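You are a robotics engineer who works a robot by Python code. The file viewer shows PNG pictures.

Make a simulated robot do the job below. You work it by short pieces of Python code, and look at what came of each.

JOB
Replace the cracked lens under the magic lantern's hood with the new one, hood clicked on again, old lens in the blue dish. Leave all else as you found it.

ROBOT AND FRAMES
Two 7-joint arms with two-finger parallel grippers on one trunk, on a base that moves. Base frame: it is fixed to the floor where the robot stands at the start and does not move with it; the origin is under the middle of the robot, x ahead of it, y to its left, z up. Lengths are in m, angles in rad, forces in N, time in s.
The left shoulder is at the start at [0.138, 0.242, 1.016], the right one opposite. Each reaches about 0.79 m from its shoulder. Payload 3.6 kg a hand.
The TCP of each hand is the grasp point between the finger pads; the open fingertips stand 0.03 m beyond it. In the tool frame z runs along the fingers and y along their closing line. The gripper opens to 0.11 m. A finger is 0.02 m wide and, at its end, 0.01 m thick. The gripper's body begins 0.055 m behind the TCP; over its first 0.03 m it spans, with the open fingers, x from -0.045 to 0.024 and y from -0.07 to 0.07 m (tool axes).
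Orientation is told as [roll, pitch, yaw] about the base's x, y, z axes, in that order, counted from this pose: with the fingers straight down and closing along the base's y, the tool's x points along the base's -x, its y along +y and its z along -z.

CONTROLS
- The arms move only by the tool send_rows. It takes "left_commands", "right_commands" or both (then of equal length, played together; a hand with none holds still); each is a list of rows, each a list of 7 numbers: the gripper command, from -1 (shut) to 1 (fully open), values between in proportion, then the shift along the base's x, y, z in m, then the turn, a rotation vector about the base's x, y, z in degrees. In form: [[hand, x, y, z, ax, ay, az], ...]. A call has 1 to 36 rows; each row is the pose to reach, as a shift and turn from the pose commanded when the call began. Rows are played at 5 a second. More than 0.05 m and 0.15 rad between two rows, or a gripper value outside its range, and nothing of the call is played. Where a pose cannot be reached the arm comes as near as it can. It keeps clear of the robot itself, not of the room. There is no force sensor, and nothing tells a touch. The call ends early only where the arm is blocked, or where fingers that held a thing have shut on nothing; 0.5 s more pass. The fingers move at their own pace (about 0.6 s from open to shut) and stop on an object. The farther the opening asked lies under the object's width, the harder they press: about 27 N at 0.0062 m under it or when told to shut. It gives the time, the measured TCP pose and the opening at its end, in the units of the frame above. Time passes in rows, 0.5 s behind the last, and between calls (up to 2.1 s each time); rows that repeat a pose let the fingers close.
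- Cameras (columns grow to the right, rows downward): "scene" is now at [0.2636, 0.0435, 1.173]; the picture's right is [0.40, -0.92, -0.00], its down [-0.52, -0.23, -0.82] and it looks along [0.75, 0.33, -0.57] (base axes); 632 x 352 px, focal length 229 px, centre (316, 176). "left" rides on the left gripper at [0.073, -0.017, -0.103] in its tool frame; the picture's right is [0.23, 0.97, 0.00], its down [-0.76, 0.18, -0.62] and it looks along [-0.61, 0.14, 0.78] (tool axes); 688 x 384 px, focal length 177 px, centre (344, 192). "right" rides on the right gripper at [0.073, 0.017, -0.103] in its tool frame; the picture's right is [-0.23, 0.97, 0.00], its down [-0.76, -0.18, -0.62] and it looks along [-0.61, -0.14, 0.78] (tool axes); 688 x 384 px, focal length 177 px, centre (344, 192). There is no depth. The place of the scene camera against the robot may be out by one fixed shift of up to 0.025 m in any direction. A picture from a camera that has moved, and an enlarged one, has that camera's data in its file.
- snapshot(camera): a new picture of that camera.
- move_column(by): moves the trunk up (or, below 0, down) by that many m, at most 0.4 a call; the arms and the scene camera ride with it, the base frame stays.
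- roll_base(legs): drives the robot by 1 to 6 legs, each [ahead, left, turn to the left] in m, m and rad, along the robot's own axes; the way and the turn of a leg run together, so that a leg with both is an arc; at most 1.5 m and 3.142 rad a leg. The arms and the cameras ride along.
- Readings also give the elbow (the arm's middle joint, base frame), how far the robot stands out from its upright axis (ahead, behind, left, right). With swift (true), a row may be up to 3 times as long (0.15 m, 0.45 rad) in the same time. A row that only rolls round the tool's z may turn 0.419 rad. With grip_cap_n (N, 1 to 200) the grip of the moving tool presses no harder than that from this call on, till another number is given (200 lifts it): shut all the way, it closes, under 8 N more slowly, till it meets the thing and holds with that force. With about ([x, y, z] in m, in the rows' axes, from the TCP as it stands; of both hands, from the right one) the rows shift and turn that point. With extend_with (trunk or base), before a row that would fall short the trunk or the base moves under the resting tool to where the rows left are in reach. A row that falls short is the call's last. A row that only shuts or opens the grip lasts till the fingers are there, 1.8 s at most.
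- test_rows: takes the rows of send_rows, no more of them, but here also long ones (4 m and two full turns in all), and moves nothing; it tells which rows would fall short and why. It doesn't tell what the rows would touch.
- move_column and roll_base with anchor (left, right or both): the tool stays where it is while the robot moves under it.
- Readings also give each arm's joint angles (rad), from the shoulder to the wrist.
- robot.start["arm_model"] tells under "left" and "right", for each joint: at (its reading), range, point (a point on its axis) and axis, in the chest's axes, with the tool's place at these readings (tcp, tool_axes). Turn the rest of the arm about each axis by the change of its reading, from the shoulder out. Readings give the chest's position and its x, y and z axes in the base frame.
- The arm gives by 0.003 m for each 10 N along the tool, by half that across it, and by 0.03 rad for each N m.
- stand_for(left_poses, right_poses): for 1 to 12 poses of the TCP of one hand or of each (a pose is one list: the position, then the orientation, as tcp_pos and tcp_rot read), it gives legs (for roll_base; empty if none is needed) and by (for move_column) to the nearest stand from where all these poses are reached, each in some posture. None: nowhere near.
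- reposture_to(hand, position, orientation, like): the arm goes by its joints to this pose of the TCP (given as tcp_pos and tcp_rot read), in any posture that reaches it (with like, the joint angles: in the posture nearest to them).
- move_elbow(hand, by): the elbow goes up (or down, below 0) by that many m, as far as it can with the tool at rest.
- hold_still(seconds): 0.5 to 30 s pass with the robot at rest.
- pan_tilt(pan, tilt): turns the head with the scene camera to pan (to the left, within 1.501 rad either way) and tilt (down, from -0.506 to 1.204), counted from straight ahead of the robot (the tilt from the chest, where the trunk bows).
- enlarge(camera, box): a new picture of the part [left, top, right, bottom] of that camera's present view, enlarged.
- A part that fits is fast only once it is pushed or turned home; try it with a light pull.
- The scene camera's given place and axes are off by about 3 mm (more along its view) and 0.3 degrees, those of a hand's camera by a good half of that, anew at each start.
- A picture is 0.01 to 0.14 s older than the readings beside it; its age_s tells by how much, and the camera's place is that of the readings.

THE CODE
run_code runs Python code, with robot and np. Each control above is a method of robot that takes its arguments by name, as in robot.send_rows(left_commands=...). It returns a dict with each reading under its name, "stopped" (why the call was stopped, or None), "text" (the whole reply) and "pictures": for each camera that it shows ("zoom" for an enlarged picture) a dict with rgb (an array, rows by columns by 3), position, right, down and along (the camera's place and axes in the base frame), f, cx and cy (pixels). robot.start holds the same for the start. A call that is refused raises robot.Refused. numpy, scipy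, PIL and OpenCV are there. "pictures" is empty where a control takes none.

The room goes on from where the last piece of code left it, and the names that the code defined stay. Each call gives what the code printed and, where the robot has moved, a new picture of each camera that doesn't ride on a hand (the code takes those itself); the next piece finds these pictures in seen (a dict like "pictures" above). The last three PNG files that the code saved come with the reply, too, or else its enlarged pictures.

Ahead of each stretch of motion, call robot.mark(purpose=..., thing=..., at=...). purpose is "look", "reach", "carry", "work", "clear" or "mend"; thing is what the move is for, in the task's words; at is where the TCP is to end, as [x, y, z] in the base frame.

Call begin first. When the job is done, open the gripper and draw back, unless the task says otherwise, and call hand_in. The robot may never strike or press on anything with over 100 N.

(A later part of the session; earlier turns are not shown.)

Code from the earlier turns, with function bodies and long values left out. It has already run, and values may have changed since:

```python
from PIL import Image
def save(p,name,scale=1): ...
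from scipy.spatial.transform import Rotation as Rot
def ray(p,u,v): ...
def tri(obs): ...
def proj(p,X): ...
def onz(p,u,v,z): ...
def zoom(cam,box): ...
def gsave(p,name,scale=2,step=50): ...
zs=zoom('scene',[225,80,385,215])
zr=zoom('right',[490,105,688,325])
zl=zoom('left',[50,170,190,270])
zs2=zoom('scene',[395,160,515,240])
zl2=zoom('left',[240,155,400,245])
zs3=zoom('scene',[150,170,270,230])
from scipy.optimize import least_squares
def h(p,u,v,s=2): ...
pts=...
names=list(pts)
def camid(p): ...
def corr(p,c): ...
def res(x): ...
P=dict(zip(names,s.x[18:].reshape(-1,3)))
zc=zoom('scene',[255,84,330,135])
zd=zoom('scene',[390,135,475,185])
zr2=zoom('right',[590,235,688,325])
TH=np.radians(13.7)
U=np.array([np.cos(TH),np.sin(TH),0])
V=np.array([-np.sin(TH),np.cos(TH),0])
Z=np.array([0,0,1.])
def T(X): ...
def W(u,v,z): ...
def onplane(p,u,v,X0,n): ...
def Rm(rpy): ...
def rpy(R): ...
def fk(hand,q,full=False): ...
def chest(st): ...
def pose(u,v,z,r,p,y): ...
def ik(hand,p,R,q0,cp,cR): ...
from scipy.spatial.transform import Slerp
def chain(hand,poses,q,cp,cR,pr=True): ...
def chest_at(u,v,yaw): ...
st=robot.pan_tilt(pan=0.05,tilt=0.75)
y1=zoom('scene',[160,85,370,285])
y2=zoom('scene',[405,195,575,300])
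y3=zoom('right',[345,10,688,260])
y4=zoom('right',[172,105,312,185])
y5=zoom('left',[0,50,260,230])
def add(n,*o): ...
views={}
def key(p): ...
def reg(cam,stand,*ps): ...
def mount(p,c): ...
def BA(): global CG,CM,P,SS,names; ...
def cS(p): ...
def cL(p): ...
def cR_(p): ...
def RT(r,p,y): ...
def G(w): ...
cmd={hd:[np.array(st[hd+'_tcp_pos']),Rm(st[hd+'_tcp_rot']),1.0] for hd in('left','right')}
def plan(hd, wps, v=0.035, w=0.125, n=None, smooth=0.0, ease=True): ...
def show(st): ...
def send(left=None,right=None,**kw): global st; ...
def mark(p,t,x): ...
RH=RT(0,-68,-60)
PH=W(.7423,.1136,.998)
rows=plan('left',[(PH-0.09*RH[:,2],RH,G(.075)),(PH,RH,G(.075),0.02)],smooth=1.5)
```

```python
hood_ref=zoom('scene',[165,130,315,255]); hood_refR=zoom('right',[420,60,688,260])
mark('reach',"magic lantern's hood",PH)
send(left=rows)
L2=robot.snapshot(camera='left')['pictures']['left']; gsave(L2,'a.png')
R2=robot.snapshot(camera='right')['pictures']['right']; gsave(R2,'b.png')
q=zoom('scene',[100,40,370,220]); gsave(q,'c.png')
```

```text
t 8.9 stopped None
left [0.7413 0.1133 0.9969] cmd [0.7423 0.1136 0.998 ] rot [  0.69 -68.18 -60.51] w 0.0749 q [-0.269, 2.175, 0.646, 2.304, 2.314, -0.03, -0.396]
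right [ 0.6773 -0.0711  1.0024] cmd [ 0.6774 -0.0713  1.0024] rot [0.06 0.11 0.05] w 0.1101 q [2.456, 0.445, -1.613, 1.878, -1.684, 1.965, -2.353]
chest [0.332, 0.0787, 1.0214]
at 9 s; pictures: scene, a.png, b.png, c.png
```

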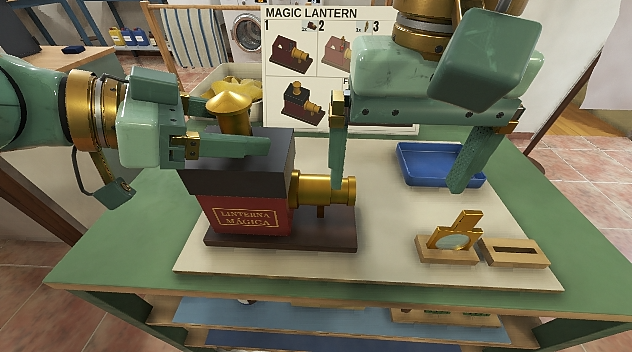

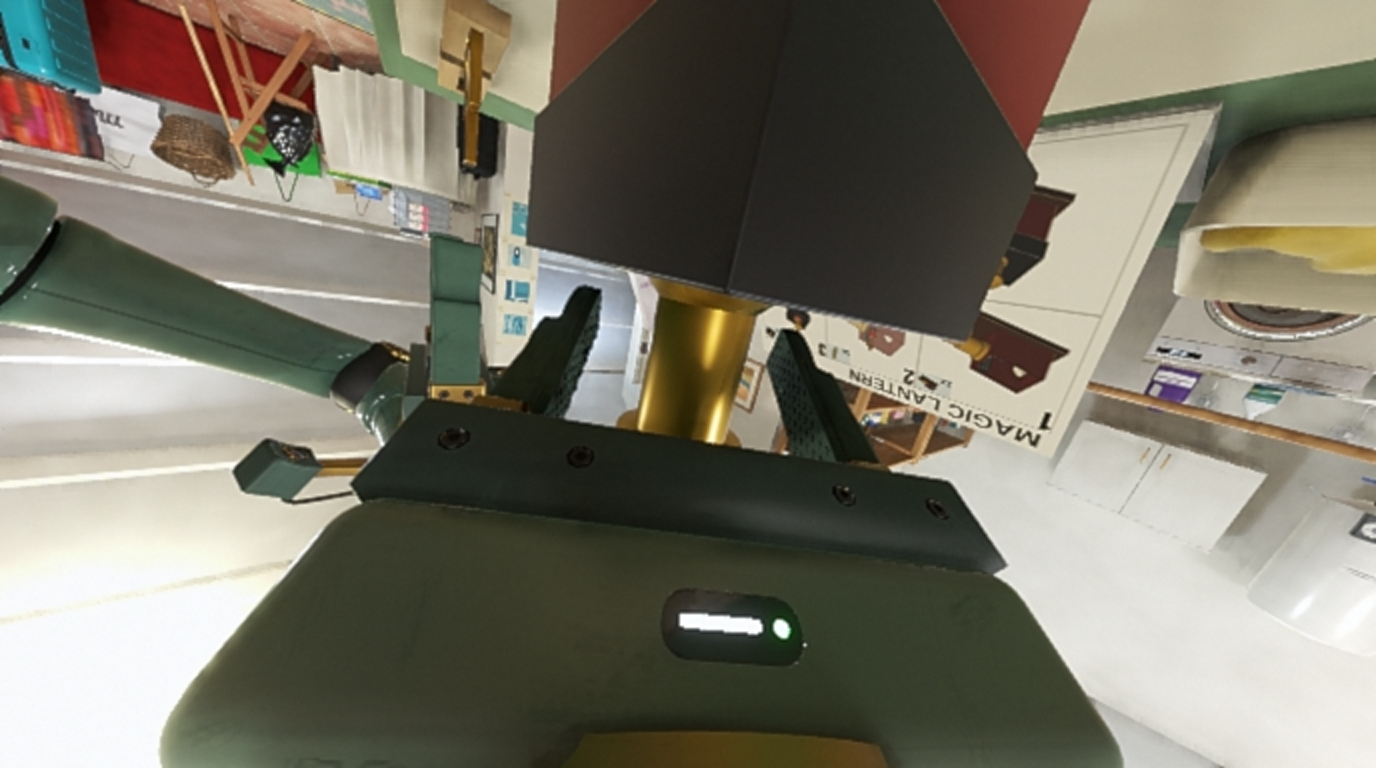

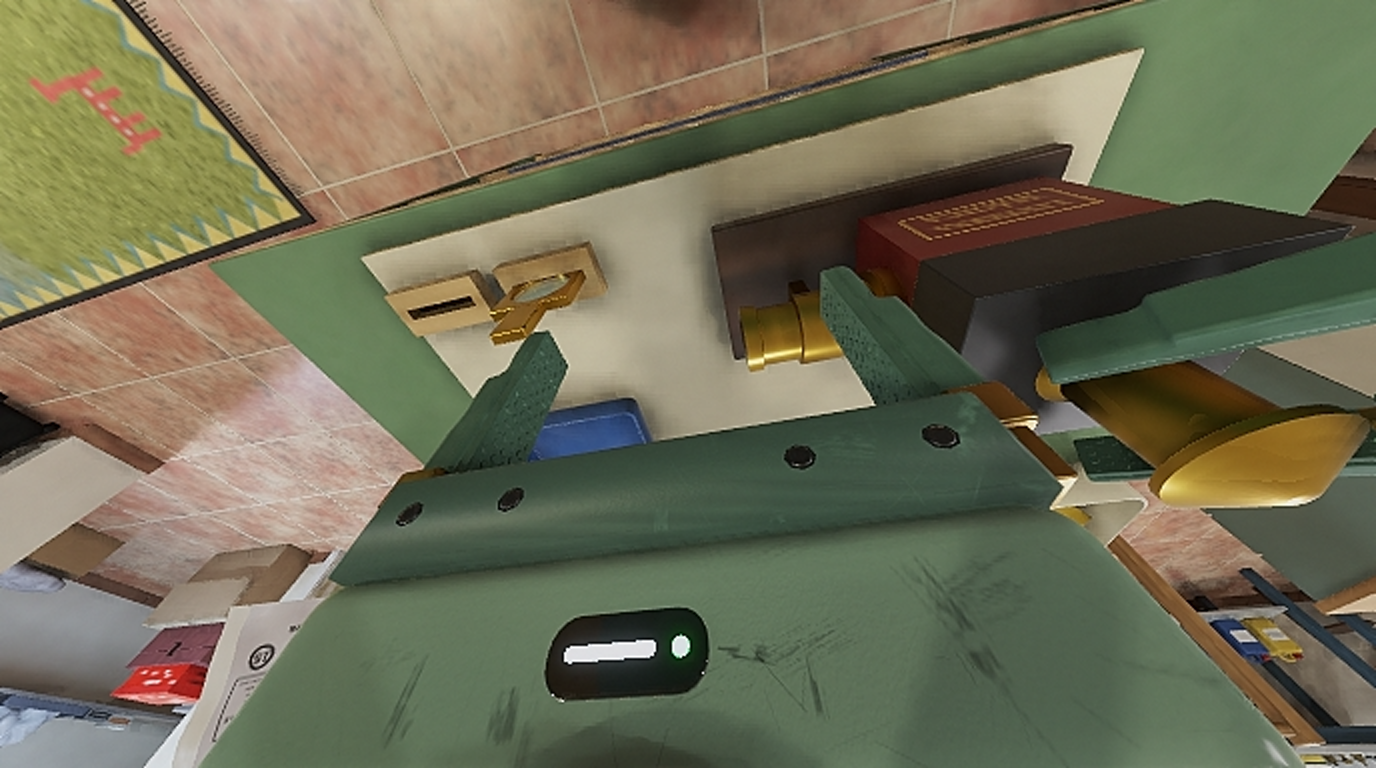

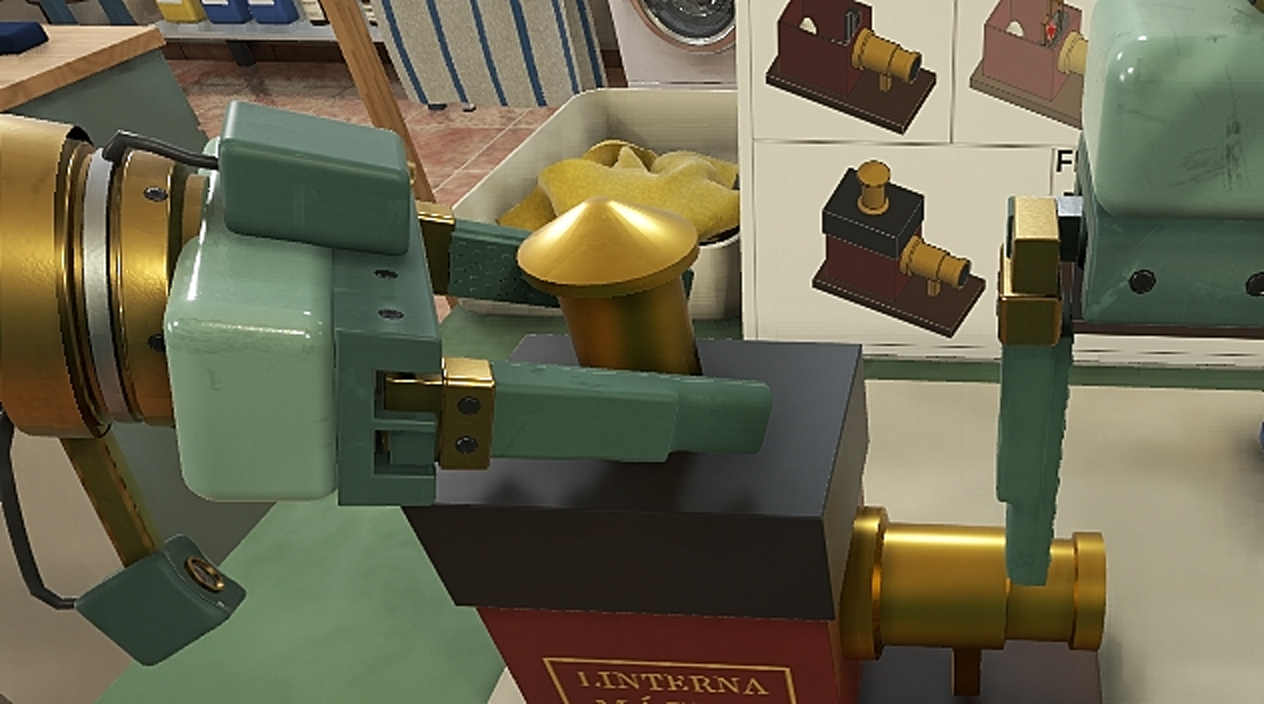

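```python
q2=zoom('left',[270,125,430,235]); gsave(q2,'a.png')
def tool(hd): return np.array(st[hd+'_tcp_pos']),Rm(st[hd+'_tcp_rot'])
tp,tR=tool('left');c=cL(q2)
for y in(-.0375,.0375): print('tip',proj(c,tp+tR@[0.009,y,0.03])*2,proj(c,tp+tR@[-0.009,y,0.03])*2)
for z in (.98,1.02):
    print([proj(c,W(.7423,.1136,z)+s*0.018*tR[:,1])*2 for s in(-1,1)])
for n in('hoodFLtop',): print(proj(c,P[n])*2)
print(tR.T@(PH-tp))
```

```text
tip [353.1867 132.2187] [341.7072 265.7486]
tip [961.257  261.6577] [909.8067 378.0697]
[array([519.7031, 212.2136]), array([861.7066, 283.2829])]
[array([454.9087, 577.6015]), array([771.9584, 629.9271])]
[767.2183 164.2889]
[-0.0011  0.001  -0.0002]
at 9 s; pictures: a.png
```

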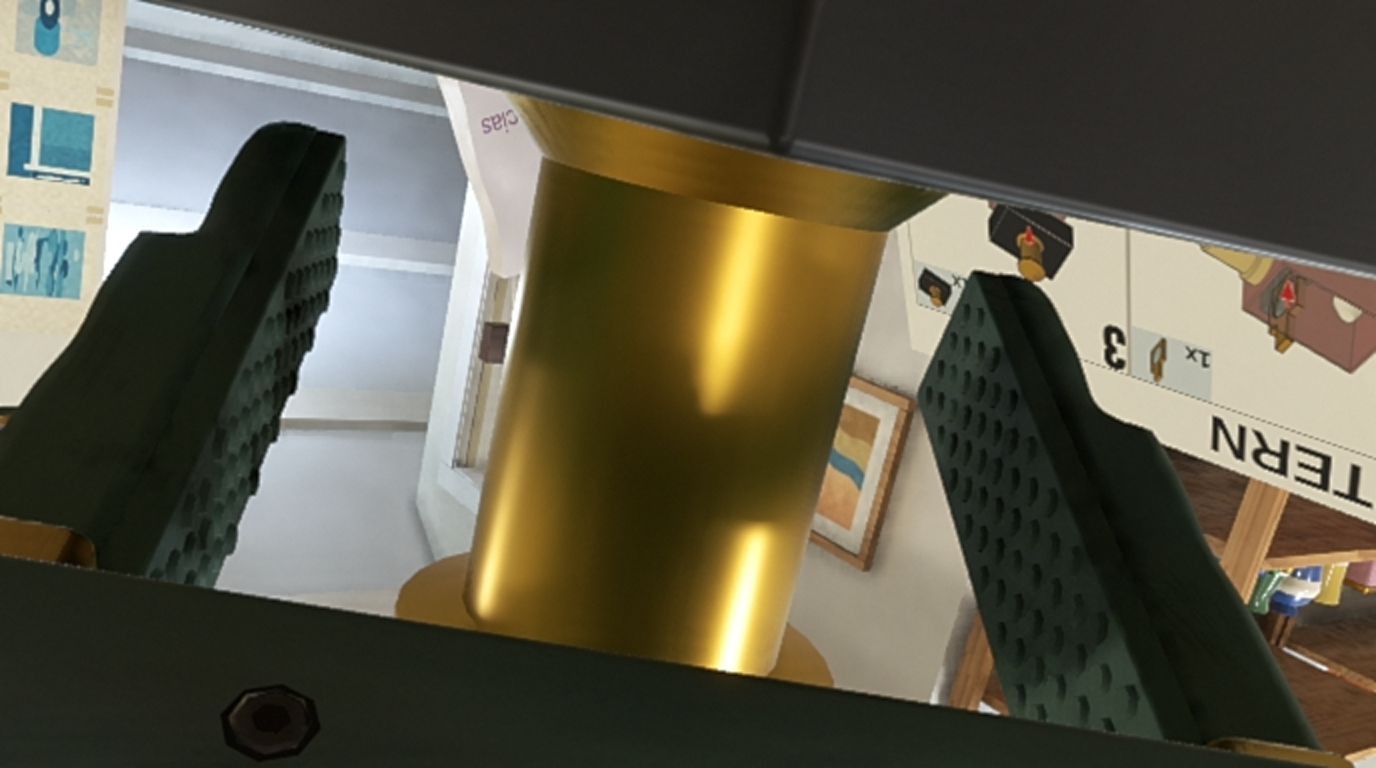

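```python
PH=PH+0.002*RH[:,1]
mark('reach',"magic lantern's hood",PH)
r0=plan('left',[(PH,RH,G(.05))],n=1)
r0.append([-1.0]+r0[0][1:])
send(left=r0)
hood_home=(np.array(st['left_tcp_pos']),Rm(st['left_tcp_rot']))
Lg=robot.snapshot(camera='left')['pictures']['left']; Lgz=zoom('left',[250,0,550,180])
g1=zoom('scene',[165,130,315,255])
if 0.03<st['left_gripper_width']<0.04:
    mark('work',"magic lantern's hood",PH+0.01*Z)
    send(left=plan('left',[(PH+0.01*Z,RH,-1)],n=4))
g2=zoom('scene',[165,130,315,255])
Image.fromarray(np.vstack([hood_ref['rgb'],g1['rgb'],g2['rgb']])).save('a.png')
Image.fromarray(np.vstack([Lgz['rgb'],zoom('left',[250,0,550,180])['rgb']])).save('b.png')
```

```text
t 9.5 stopped None
left [0.7433 0.114  0.9984] cmd [0.744  0.1146 0.998 ] rot [  0.57 -68.18 -60.4 ] w 0.035 q [-0.283, 2.168, 0.661, 2.293, 2.316, -0.045, -0.394]
right [ 0.6772 -0.0715  1.0025] cmd [ 0.6774 -0.0713  1.0024] rot [0.06 0.11 0.05] w 0.1101 q [2.456, 0.445, -1.613, 1.878, -1.684, 1.965, -2.353]
chest [0.332, 0.0784, 1.0215]
t 11.5 stopped None
left [0.7431 0.115  1.0094] cmd [0.744  0.1146 1.008 ] rot [  0.34 -68.24 -60.28] w 0.0349 q [-0.262, 2.162, 0.679, 2.285, 2.335, -0.082, -0.37]
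right [ 0.6775 -0.0712  1.0023] cmd [ 0.6774 -0.0713  1.0024] rot [0.06 0.11 0.05] w 0.1101 q [2.456, 0.445, -1.613, 1.878, -1.684, 1.965, -2.353]
chest [0.3322, 0.0787, 1.0214]
at 11 s; pictures: scene, a.png, b.png
```

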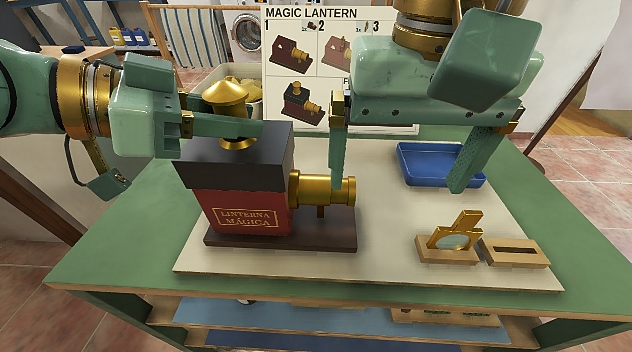

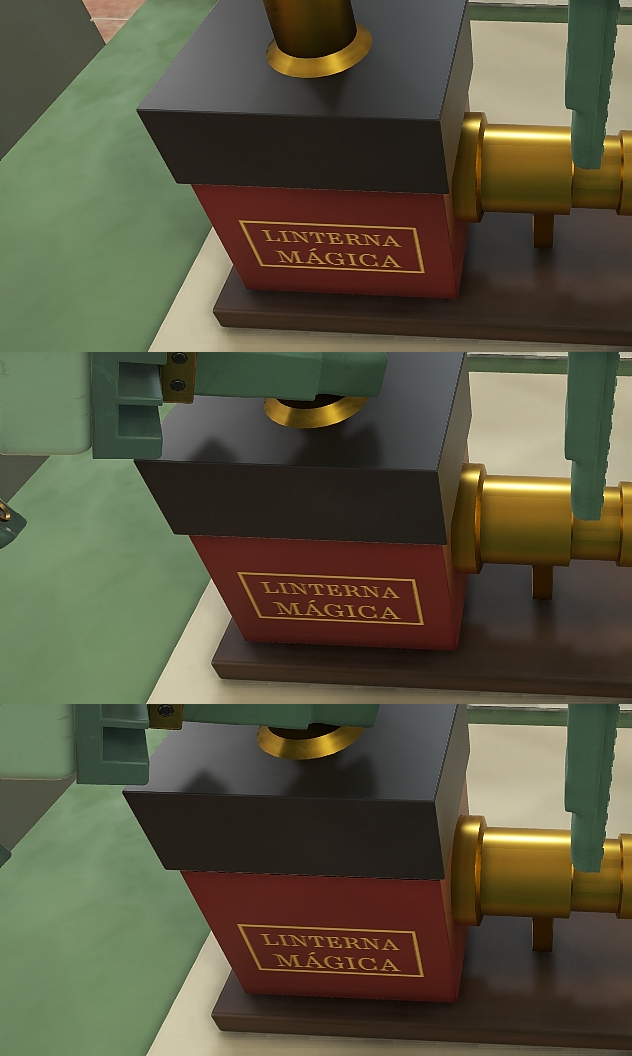

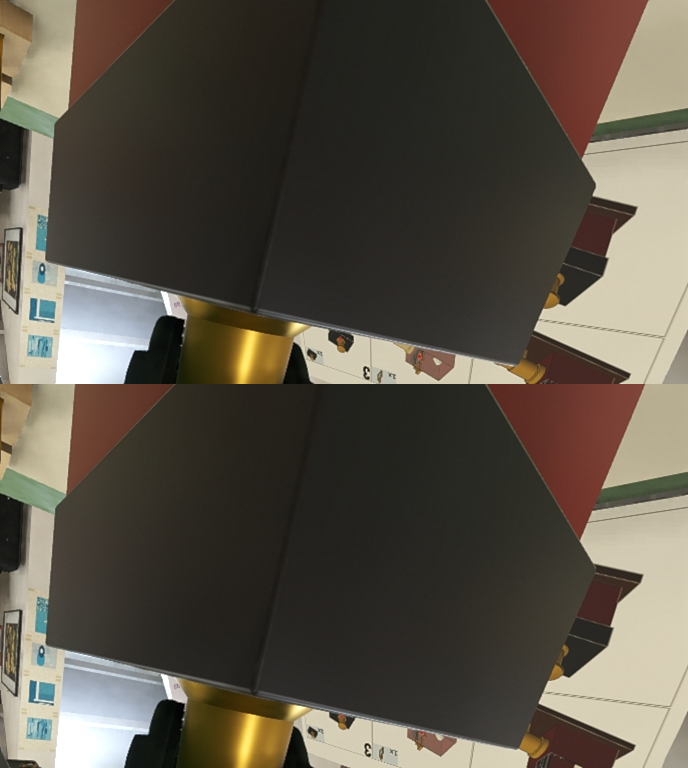

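```python
PA=PH+W(-0.015,0.19,0.065)
rows=plan('left',[(PH+0.07*Z,RH,-1,0.015),(PA,RH,-1)],smooth=1.0)
print(robot.test_rows(left_commands=rows)['text'])
mark('carry',"magic lantern's hood",PA)
send(left=rows)
o1=zoom('scene',[180,115,330,245]); gsave(o1,'a.png')
o2=zoom('right',[420,70,640,230]); gsave(o2,'b.png')
L3=robot.snapshot(camera='left')['pictures']['left']; gsave(L3,'c.png')
```

```text
every row is in reach
t 14.2 stopped None
left [0.7283 0.3031 1.0634] cmd [0.729  0.3046 1.063 ] rot [  0.4  -68.18 -60.4 ] w 0.0349 q [-0.038, 1.578, 0.777, 2.002, 2.73, -1.087, -0.401]
right [ 0.6775 -0.0713  1.0023] cmd [ 0.6774 -0.0713  1.0024] rot [0.06 0.11 0.05] w 0.1101 q [2.454, 0.445, -1.613, 1.878, -1.684, 1.965, -2.353]
chest [0.332, 0.0786, 1.0218]
at 14 s; pictures: scene, a.png, b.png, c.png
```

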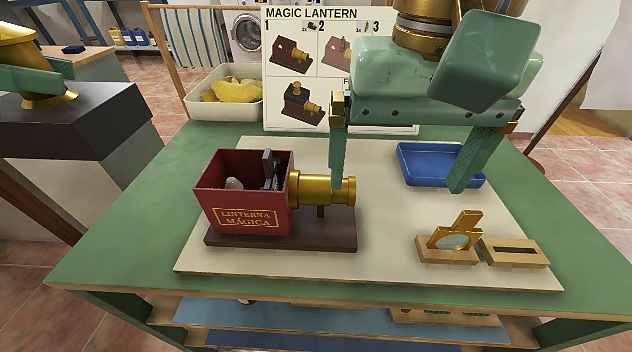

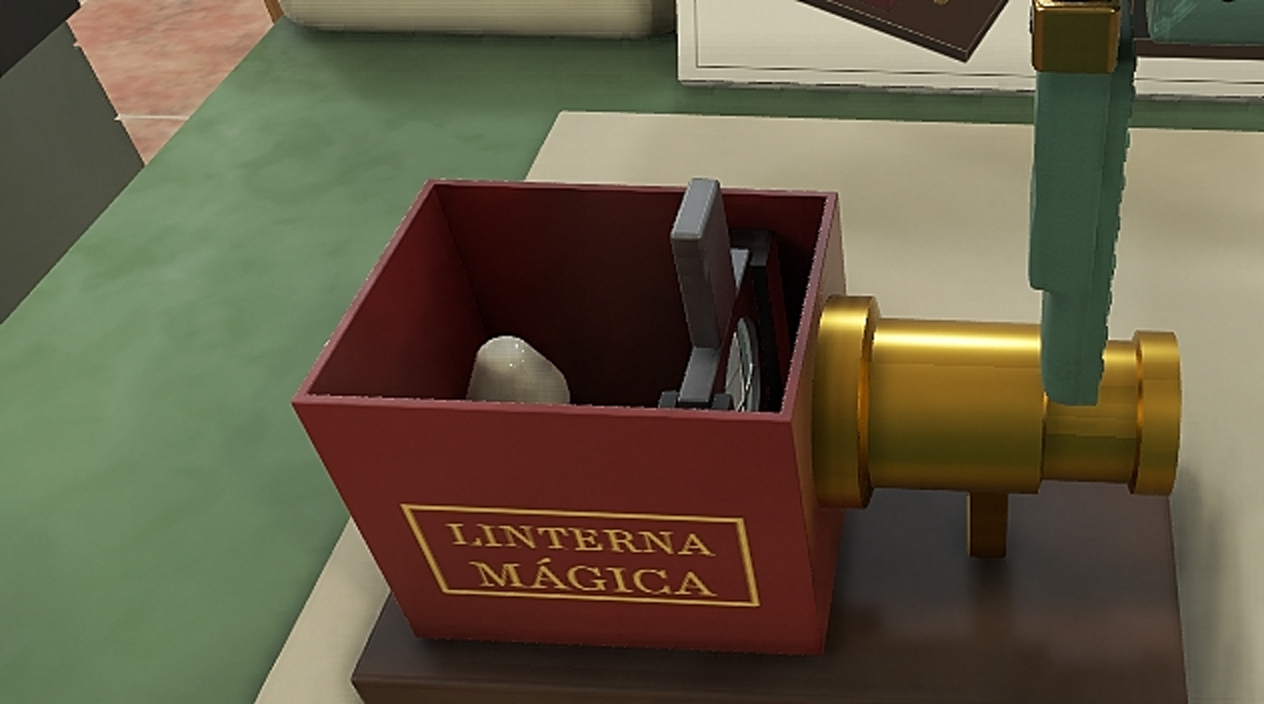

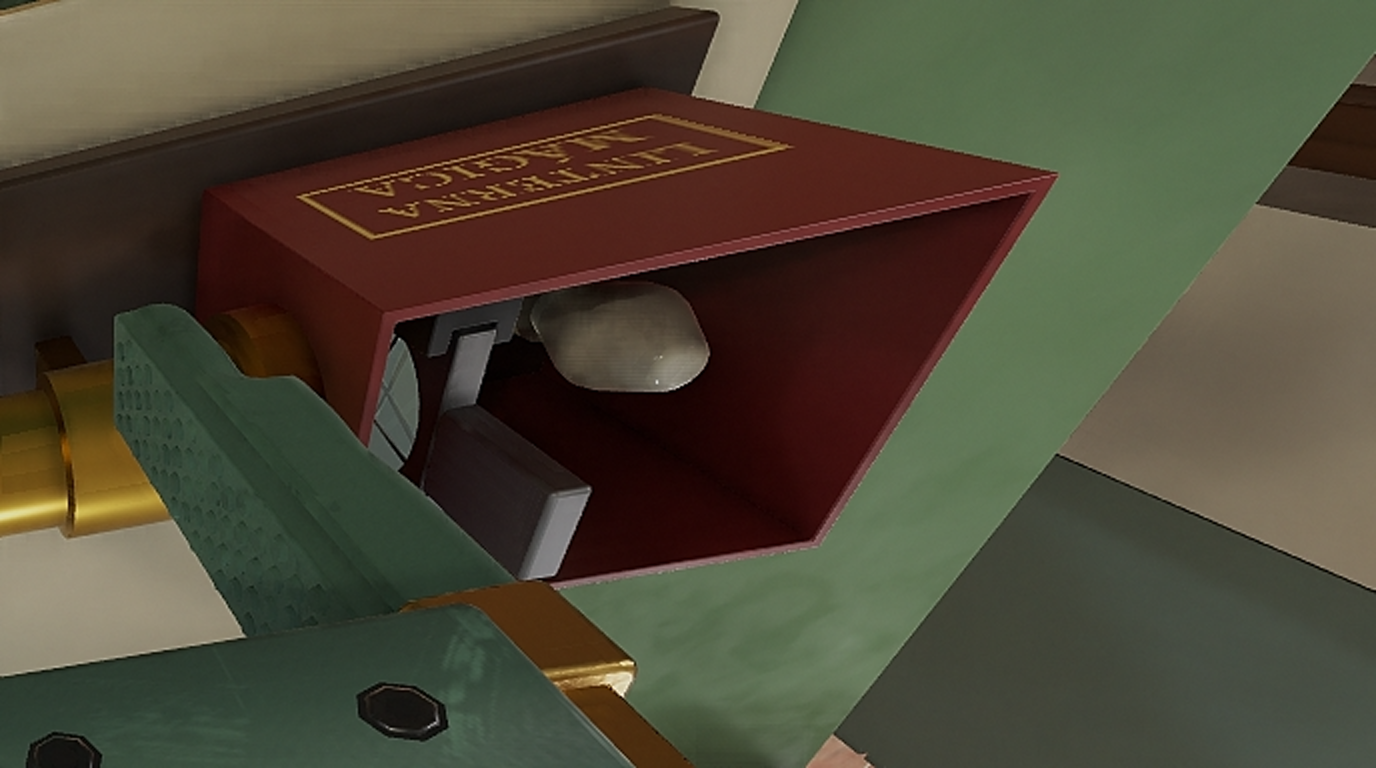

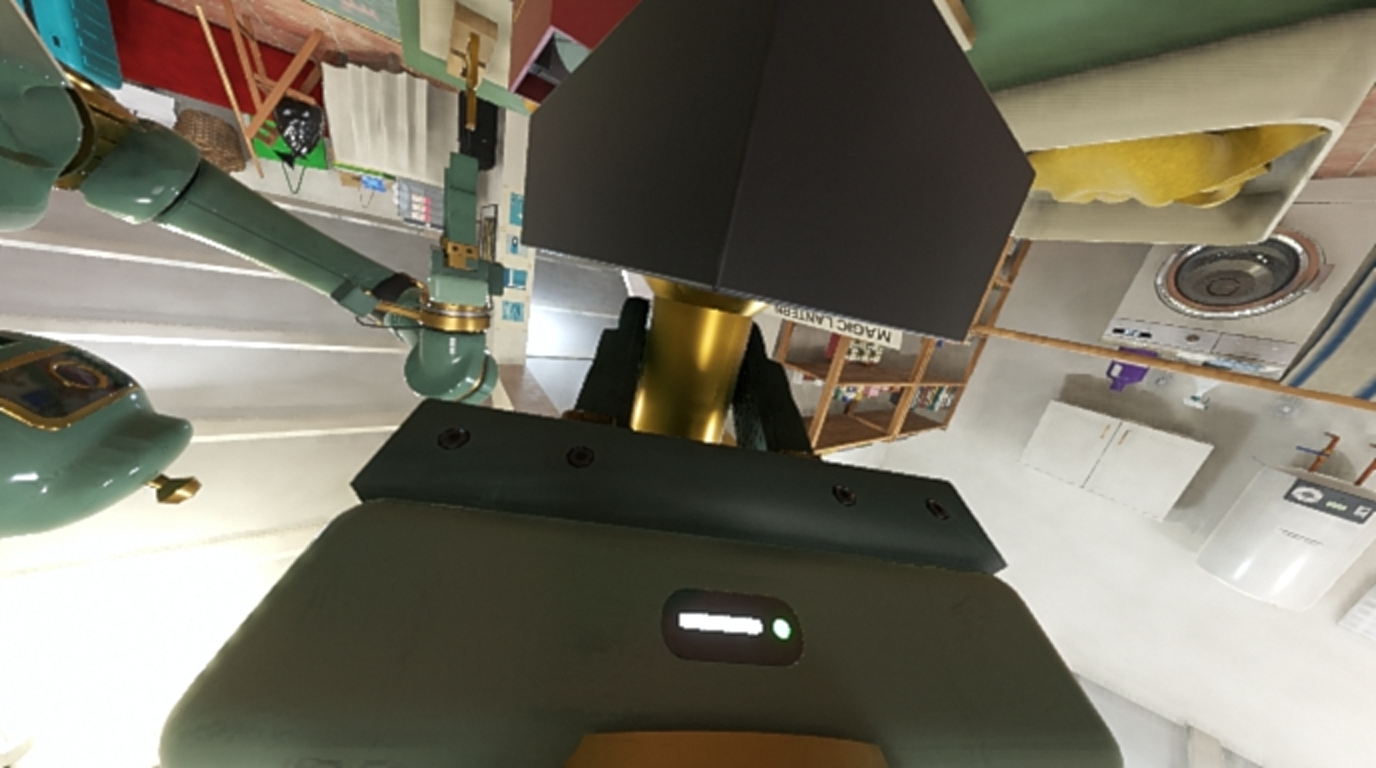

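```python
def bsave(p,name,g=0.6,scale=2):
    im=(255*(np.asarray(p['rgb'])/255.)**g).astype('uint8');gsave({'rgb':im},name,scale)
o3=zoom('scene',[240,142,310,200]); bsave(o3,'a.png')
o4=zoom('right',[465,130,535,198]); bsave(o4,'b.png')
def t2(a,b): 
    X,e=tri([a,b]);return T(X),e
s_,r_=cS(o1),corr(cR_(o2),CG[4])
print('rimFL',t2(h(s_,292,403),h(r_,1058,173)))
print('rimFR',t2(h(s_,791,421),h(r_,384,313)))
print('rimBL',t2(h(s_,429,179),h(r_,819,545)))
print('tabFL',t2(h(s_,671,238),h(r_,591,488)))
print('tabFR',t2(h(s_,701,239),h(r_,553,494)))
print('lab1',t2(h(s_,402,505),h(r_,789,147)))
print('frameFL',t2(h(s_,678,400),h(r_,496,329)))
```

```text
rimFL (array([0.6984, 0.1736, 0.9298]), [0.0001, 0.0001])
rimFR (array([0.6981, 0.054 , 0.93  ]), [0.0001, 0.0001])
rimBL (array([0.7873, 0.1731, 0.9304]), [0.0002, 0.0002])
tabFL (array([0.7323, 0.0858, 0.9566]), [0.0001, 0.0001])
tabFR (array([0.7318, 0.0783, 0.957 ]), [0.0001, 0.0001])
lab1 (array([0.6977, 0.1582, 0.8931]), [0.0002, 0.0002])
frameFL (array([0.7135, 0.0857, 0.9194]), [0.0002, 0.0002])
at 14 s; pictures: a.png, b.png
```

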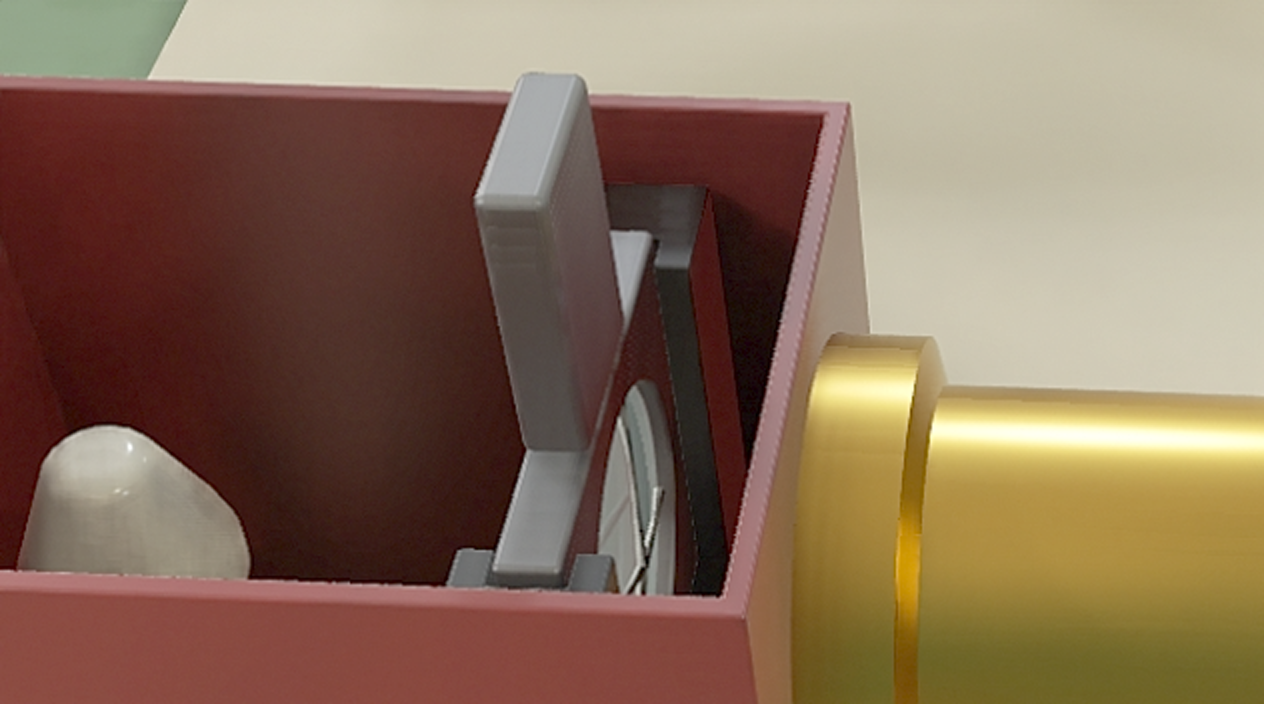

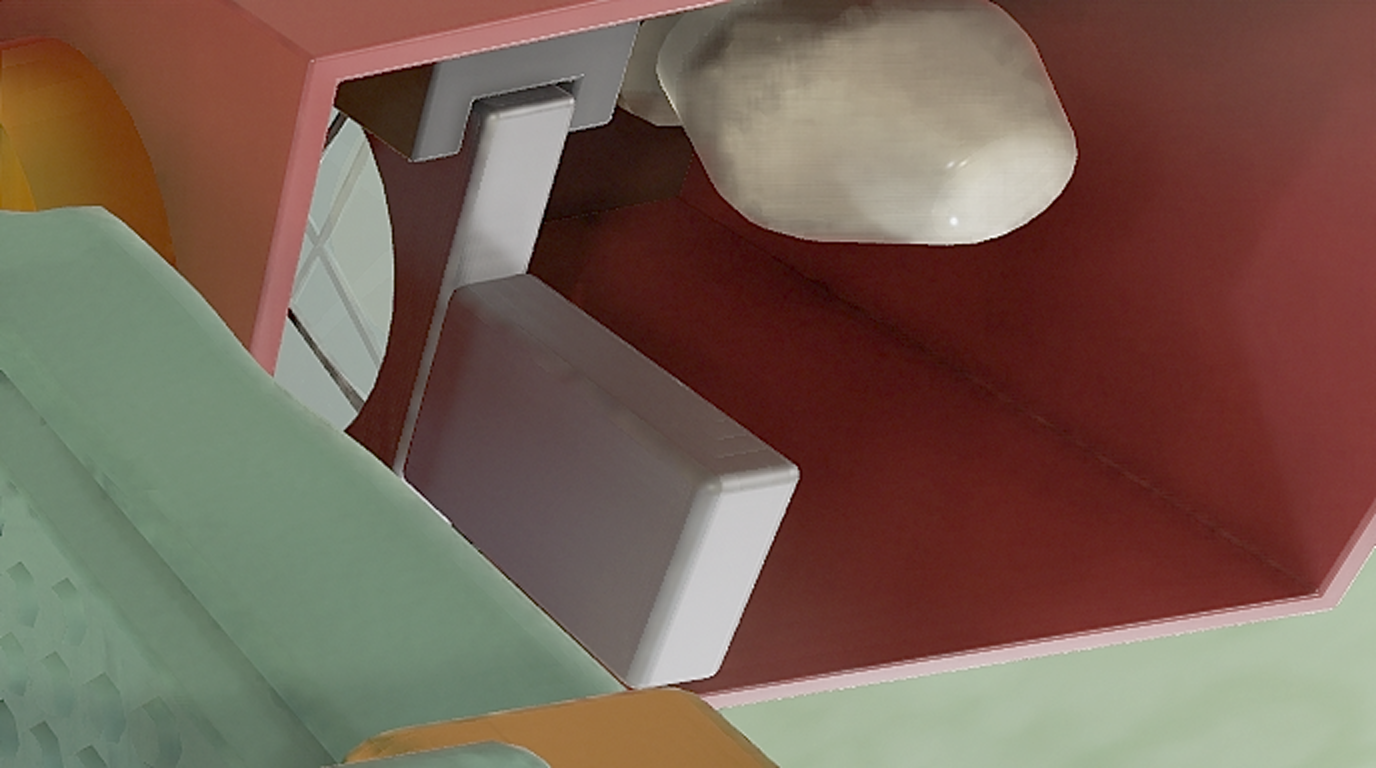

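```python
s_,r_=cS(o3),corr(cR_(o4),CG[4])
print('rail near L outer',t2(h(s_,457,548),h(r_,610,123)))
print('rail near R outer',t2(h(s_,612,555),h(r_,412,161)))
print('rail near R inner',t2(h(s_,576,554),h(r_,459,152)))
zr_=t2(h(s_,576,554),h(r_,459,152))[0][2]
for n,o in dict(nLin=h(s_,493,549),nbackL=h(r_,583,76),nbackR=h(r_,472,99),farRin=h(s_,655,266),farRback=h(s_,661,240)).items(): print(n,T(onz(*o,zr_)))
for o in[(474,205),(551,207),(521,72),(585,74)]: print(T(onz(*h(s_,*o),0.957)))
R90=RT(0,0,-90);PO=W(.7432,.0818,.959)
rows=plan('right',[(PO+0.055*Z,R90,G(.045)),(PO,R90,G(.045),0.016)],smooth=1.2,w=0.135)
print(len(rows),robot.test_rows(right_commands=rows)['text'])
mark('reach','cracked lens',PO)
send(right=rows)
R3=robot.snapshot(camera='right')['pictures']['right']; gsave(R3,'a.png')
p1=zoom('right',[270,95,430,225]); bsave(p1,'b.png')
p2=zoom('scene',[225,110,325,205]); bsave(p2,'c.png')
```

```text
rail near L outer (array([0.7181, 0.0911, 0.9176]), [0.0003, 0.0003])
rail near R outer (array([0.7181, 0.0734, 0.9174]), [0.0003, 0.0003])
rail near R inner (array([0.718 , 0.0775, 0.9176]), [0.0002, 0.0002])
nLin [0.7185 0.0872 0.9176]
nbackL [0.7122 0.087  0.9176]
nbackR [0.7123 0.0772 0.9176]
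farRin [0.7689 0.0775 0.9176]
farRback [0.7741 0.0777 0.9176]
[0.7317 0.0859 0.957 ]
[0.7318 0.0776 0.957 ]
[0.7558 0.0859 0.957 ]
[0.7557 0.0786 0.957 ]
17 every row is in reach
t 18.5 stopped None
left [0.7283 0.3033 1.0632] cmd [0.729  0.3046 1.063 ] rot [  0.46 -68.18 -60.28] w 0.0349 q [-0.038, 1.576, 0.777, 2.004, 2.728, -1.087, -0.4]
right [0.7412 0.0833 0.9584] cmd [0.7432 0.0818 0.959 ] rot [ -0.06  -0.4  -90.19] w 0.045 q [2.309, -0.084, -1.655, 1.253, -1.787, 1.943, -0.878]
chest [0.332, 0.0788, 1.0218]
at 19 s; pictures: scene, a.png, b.png, c.png
```

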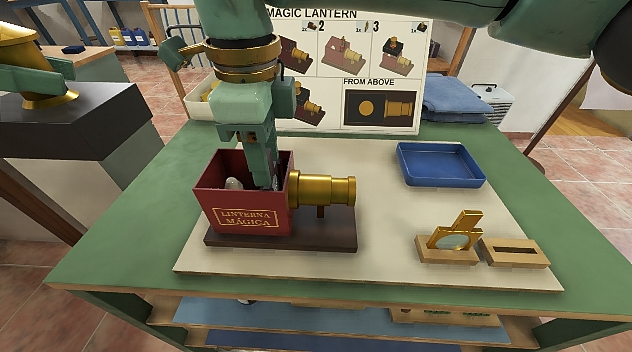

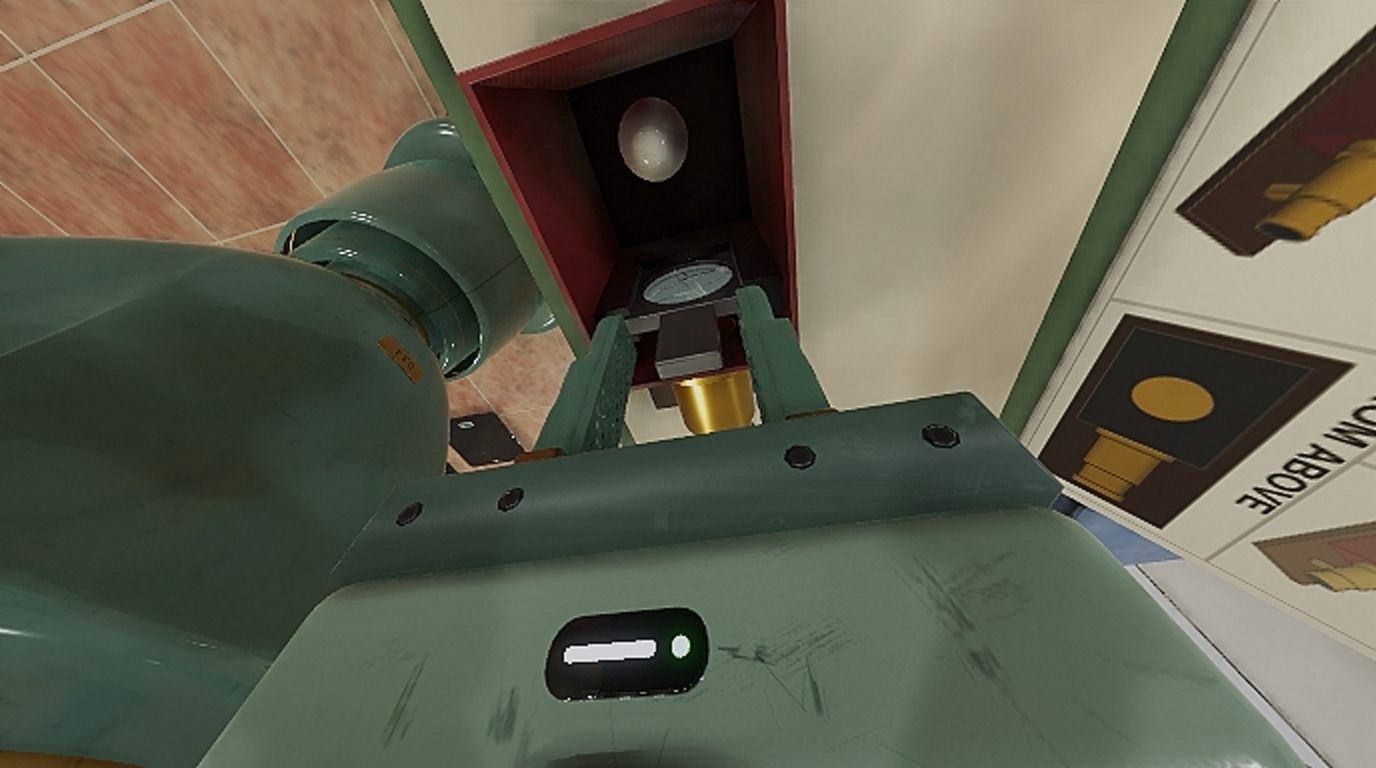

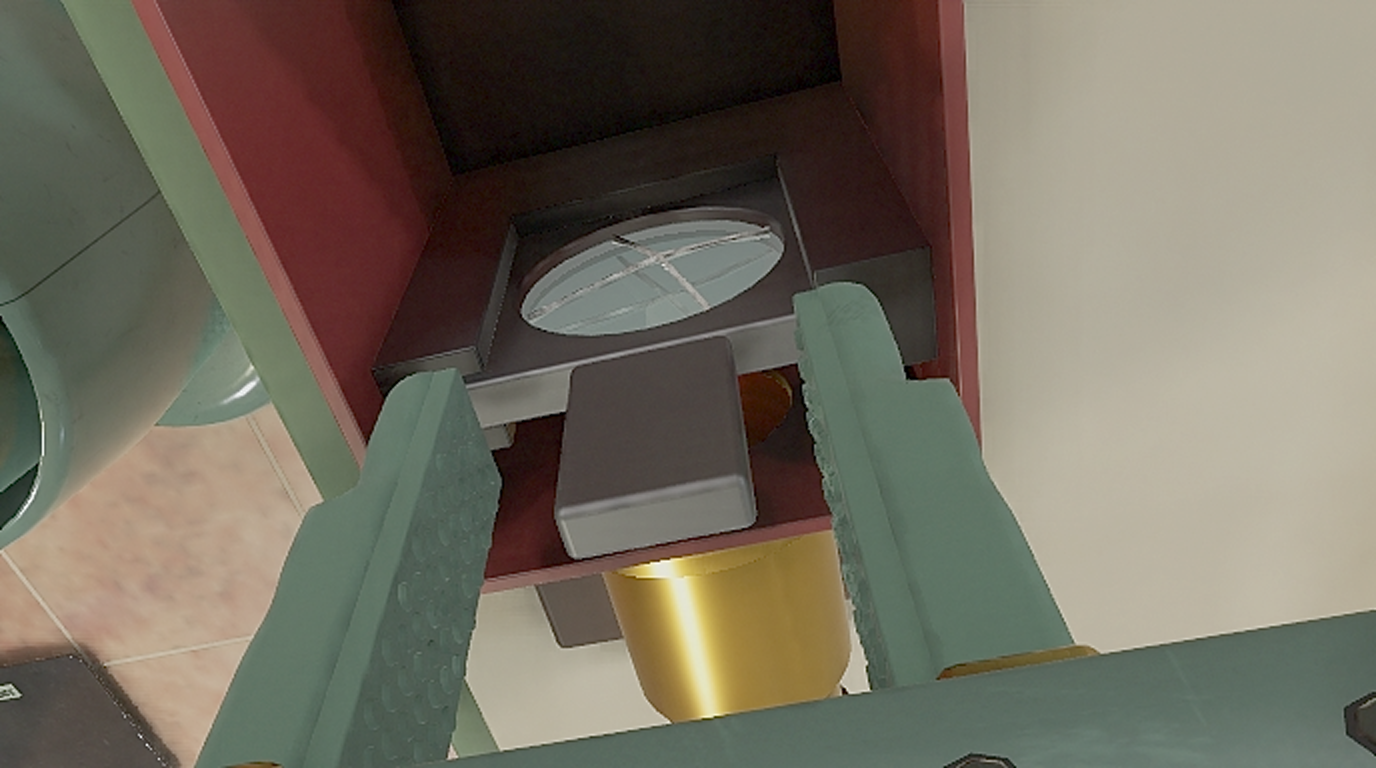

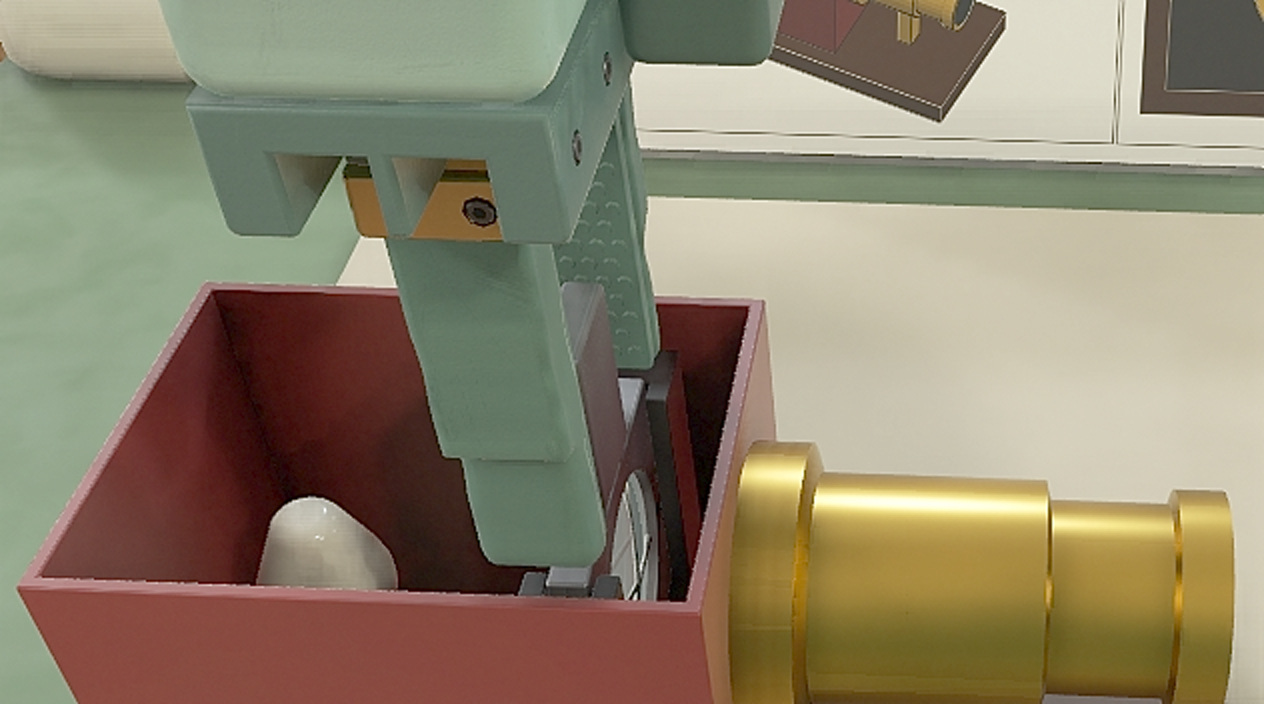

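```python
c=cR_(p1);tp,tR=tool('right');print(T(tp), tR.T@(p1['position']-tp))
for o in[(554,512),(750,477),(756,527),(571,561)]: print('tab',T(onz(*h(c,*o),0.957)))
for o in[(373,372),(475,347),(815,272),(930,246),(937,359),(509,446)]: print('rail',T(onz(*h(c,*o),0.9176)))
for o in[(458,368),(793,296),(501,481)]: print('tip',tR.T@(onplane(*h(c,*o),tp+0.03*tR[:,2],tR[:,2])-tp))
c=cR_(R3)
print('rimFL',T(onz(*h(c,456,74),0.930)))
print('window bottom',T(onplane(*h(cR_(p1),512,218),W(0,0.0911,0),V)))
s=cS(p2)
print('near tip outer',T(onz(*h(s,484,563),tp[2]-0.03)),T(onz(*h(s,600,567),tp[2]-0.03)),'far tip inner',T(onz(*h(s,655,369),tp[2]-0.03)))
print('rim',T(onz(*h(s,19,587),0.93)),T(onz(*h(s,700,613),0.93)),T(onz(*h(s,765,300),0.93)),T(onz(*h(s,206,283),0.93)))
```

```text
[0.7412 0.0833 0.9584] [ 0.0737  0.0178 -0.1031]
tab [0.7316 0.0867 0.957 ]
tab [0.7556 0.0863 0.957 ]
tab [0.7551 0.0788 0.957 ]
tab [0.7315 0.079  0.957 ]
rail [0.7016 0.0917 0.9176]
rail [0.718  0.092  0.9176]
rail [0.7691 0.092  0.9176]
rail [0.7853 0.0921 0.9176]
rail [0.7852 0.0742 0.9176]
rail [0.7176 0.0743 0.9176]
tip [ 0.0112 -0.0235  0.03  ]
tip [0.0111 0.0238 0.03  ]
tip [-0.0082 -0.0235  0.03  ]
rimFL [0.6989 0.1756 0.93  ]
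window bottom [0.7177 0.0911 0.862 ]
near tip outer [0.7098 0.0951 0.9284] [0.7099 0.0743 0.9284] far tip inner [0.7656 0.074  0.9284]
rim [0.6985 0.1738 0.93  ] [0.6983 0.0545 0.93  ] [0.7876 0.0544 0.93  ] [0.7877 0.1737 0.93  ]
at 19 s; pictures: none, as the robot has not moved
```

```python
PO=PO+0.002*U
mark('reach','cracked lens',PO)
r0=plan('right',[(PO,R90,G(.034))],n=1); r0.append([-1.0]+r0[0][1:])
send(right=r0)
old_home=tool('right')
if 0.018<st['right_gripper_width']<0.03:
    mark('work','cracked lens',PO+0.014*Z)
    send(right=plan('right',[(PO+0.014*Z,R90,-1)],n=4))
p3=zoom('right',[270,95,430,225]); bsave(p3,'a.png')
p4=zoom('scene',[170,110,380,260]); bsave(p4,'b.png')
```

```text
t 19.2 stopped None
left [0.7284 0.3034 1.0632] cmd [0.729  0.3046 1.063 ] rot [  0.46 -68.18 -60.28] w 0.0349 q [-0.038, 1.576, 0.777, 2.004, 2.728, -1.087, -0.4]
right [0.7445 0.0827 0.9593] cmd [0.7452 0.0818 0.959 ] rot [ -0.17  -0.4  -90.08] w 0.0235 q [2.309, -0.087, -1.658, 1.239, -1.785, 1.946, -0.89]
chest [0.332, 0.0789, 1.0217]
t 20.3 stopped None
left [0.7284 0.3034 1.0631] cmd [0.729  0.3046 1.063 ] rot [  0.4  -68.24 -60.22] w 0.0349 q [-0.038, 1.576, 0.777, 2.004, 2.728, -1.087, -0.4]
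right [0.7439 0.0819 0.9717] cmd [0.7452 0.0818 0.973 ] rot [ -0.06  -0.4  -90.08] w 0.0235 q [2.335, -0.093, -1.656, 1.216, -1.775, 1.969, -0.916]
chest [0.3321, 0.0789, 1.0217]
at 20 s; pictures: scene, a.png, b.png
```

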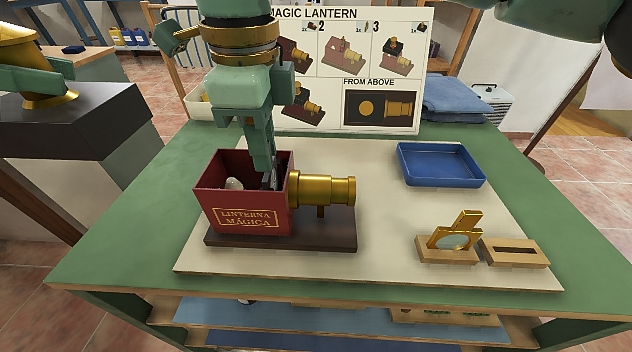

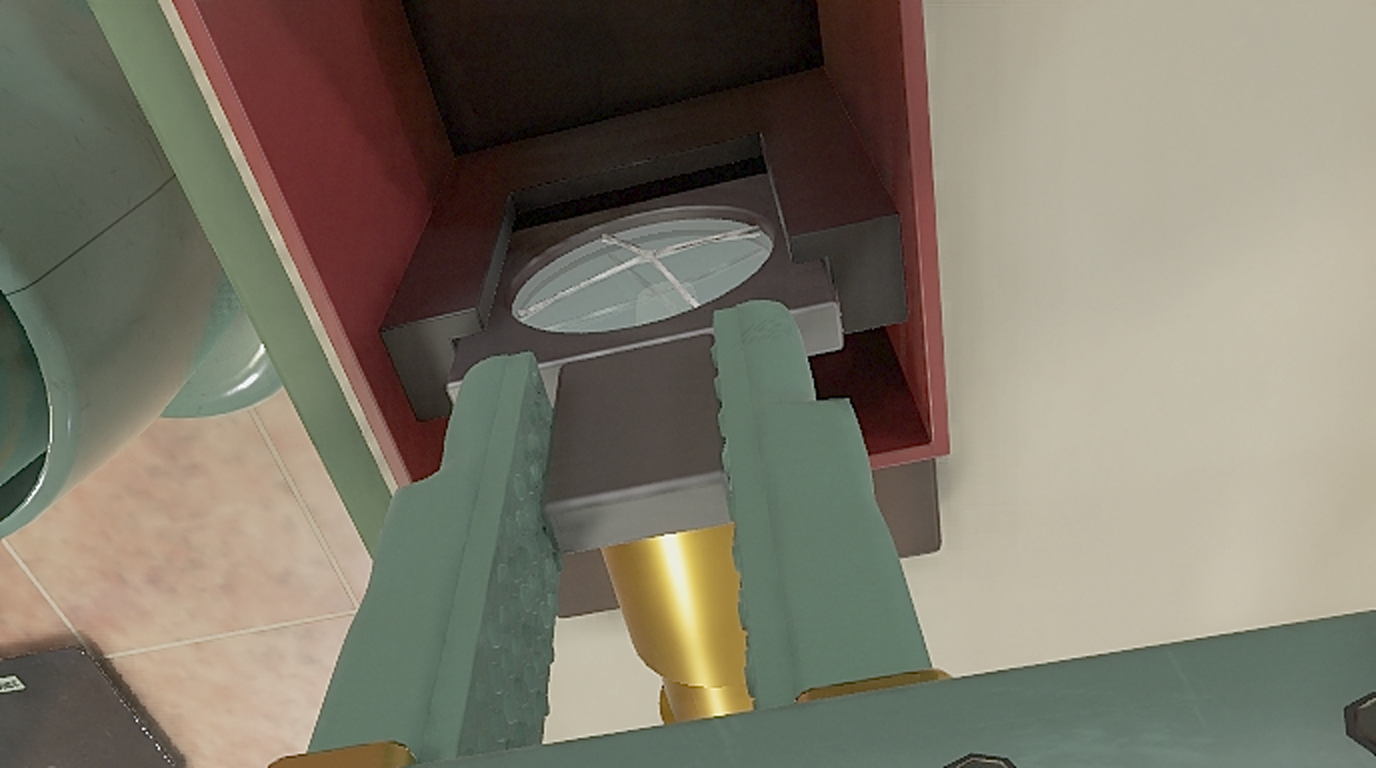

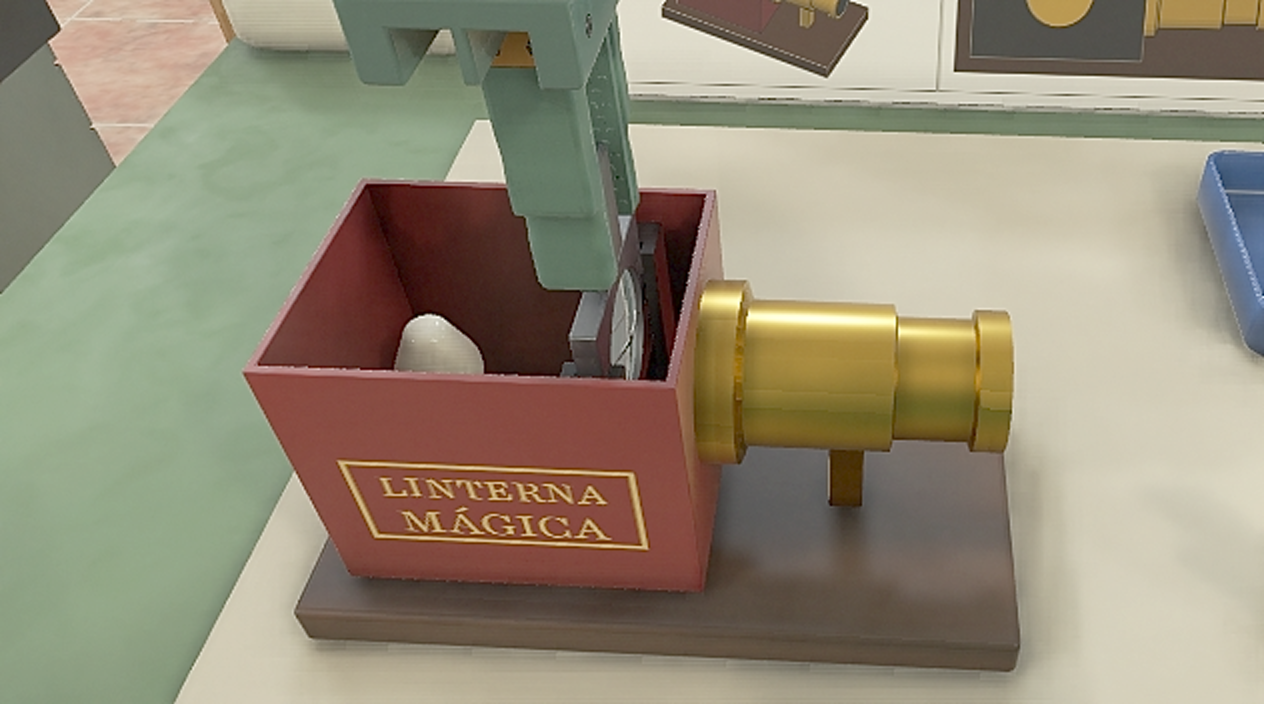

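```python
c=cR_(p3);tp,tR=tool('right')
b=onplane(*h(c,640,202),W(0,0.0862,0),V);print('lens bottom',T(b),tR.T@(b-tp))
for o in[(380,331),(477,308),(790,237),(896,213),(906,320)]: print('rail',T(onz(*h(c,*o),0.9176)))
d1=zoom('scene',[385,130,500,200]); gsave(d1,'a.png')
```

```text
lens bottom [0.7434 0.0862 0.8694] [ 0.0051 -0.0004  0.1022]
rail [0.7014 0.0921 0.9176]
rail [0.7181 0.0922 0.9176]
rail [0.7688 0.0921 0.9176]
rail [0.785  0.0921 0.9176]
rail [0.7851 0.0741 0.9176]
at 20 s; pictures: a.png
```

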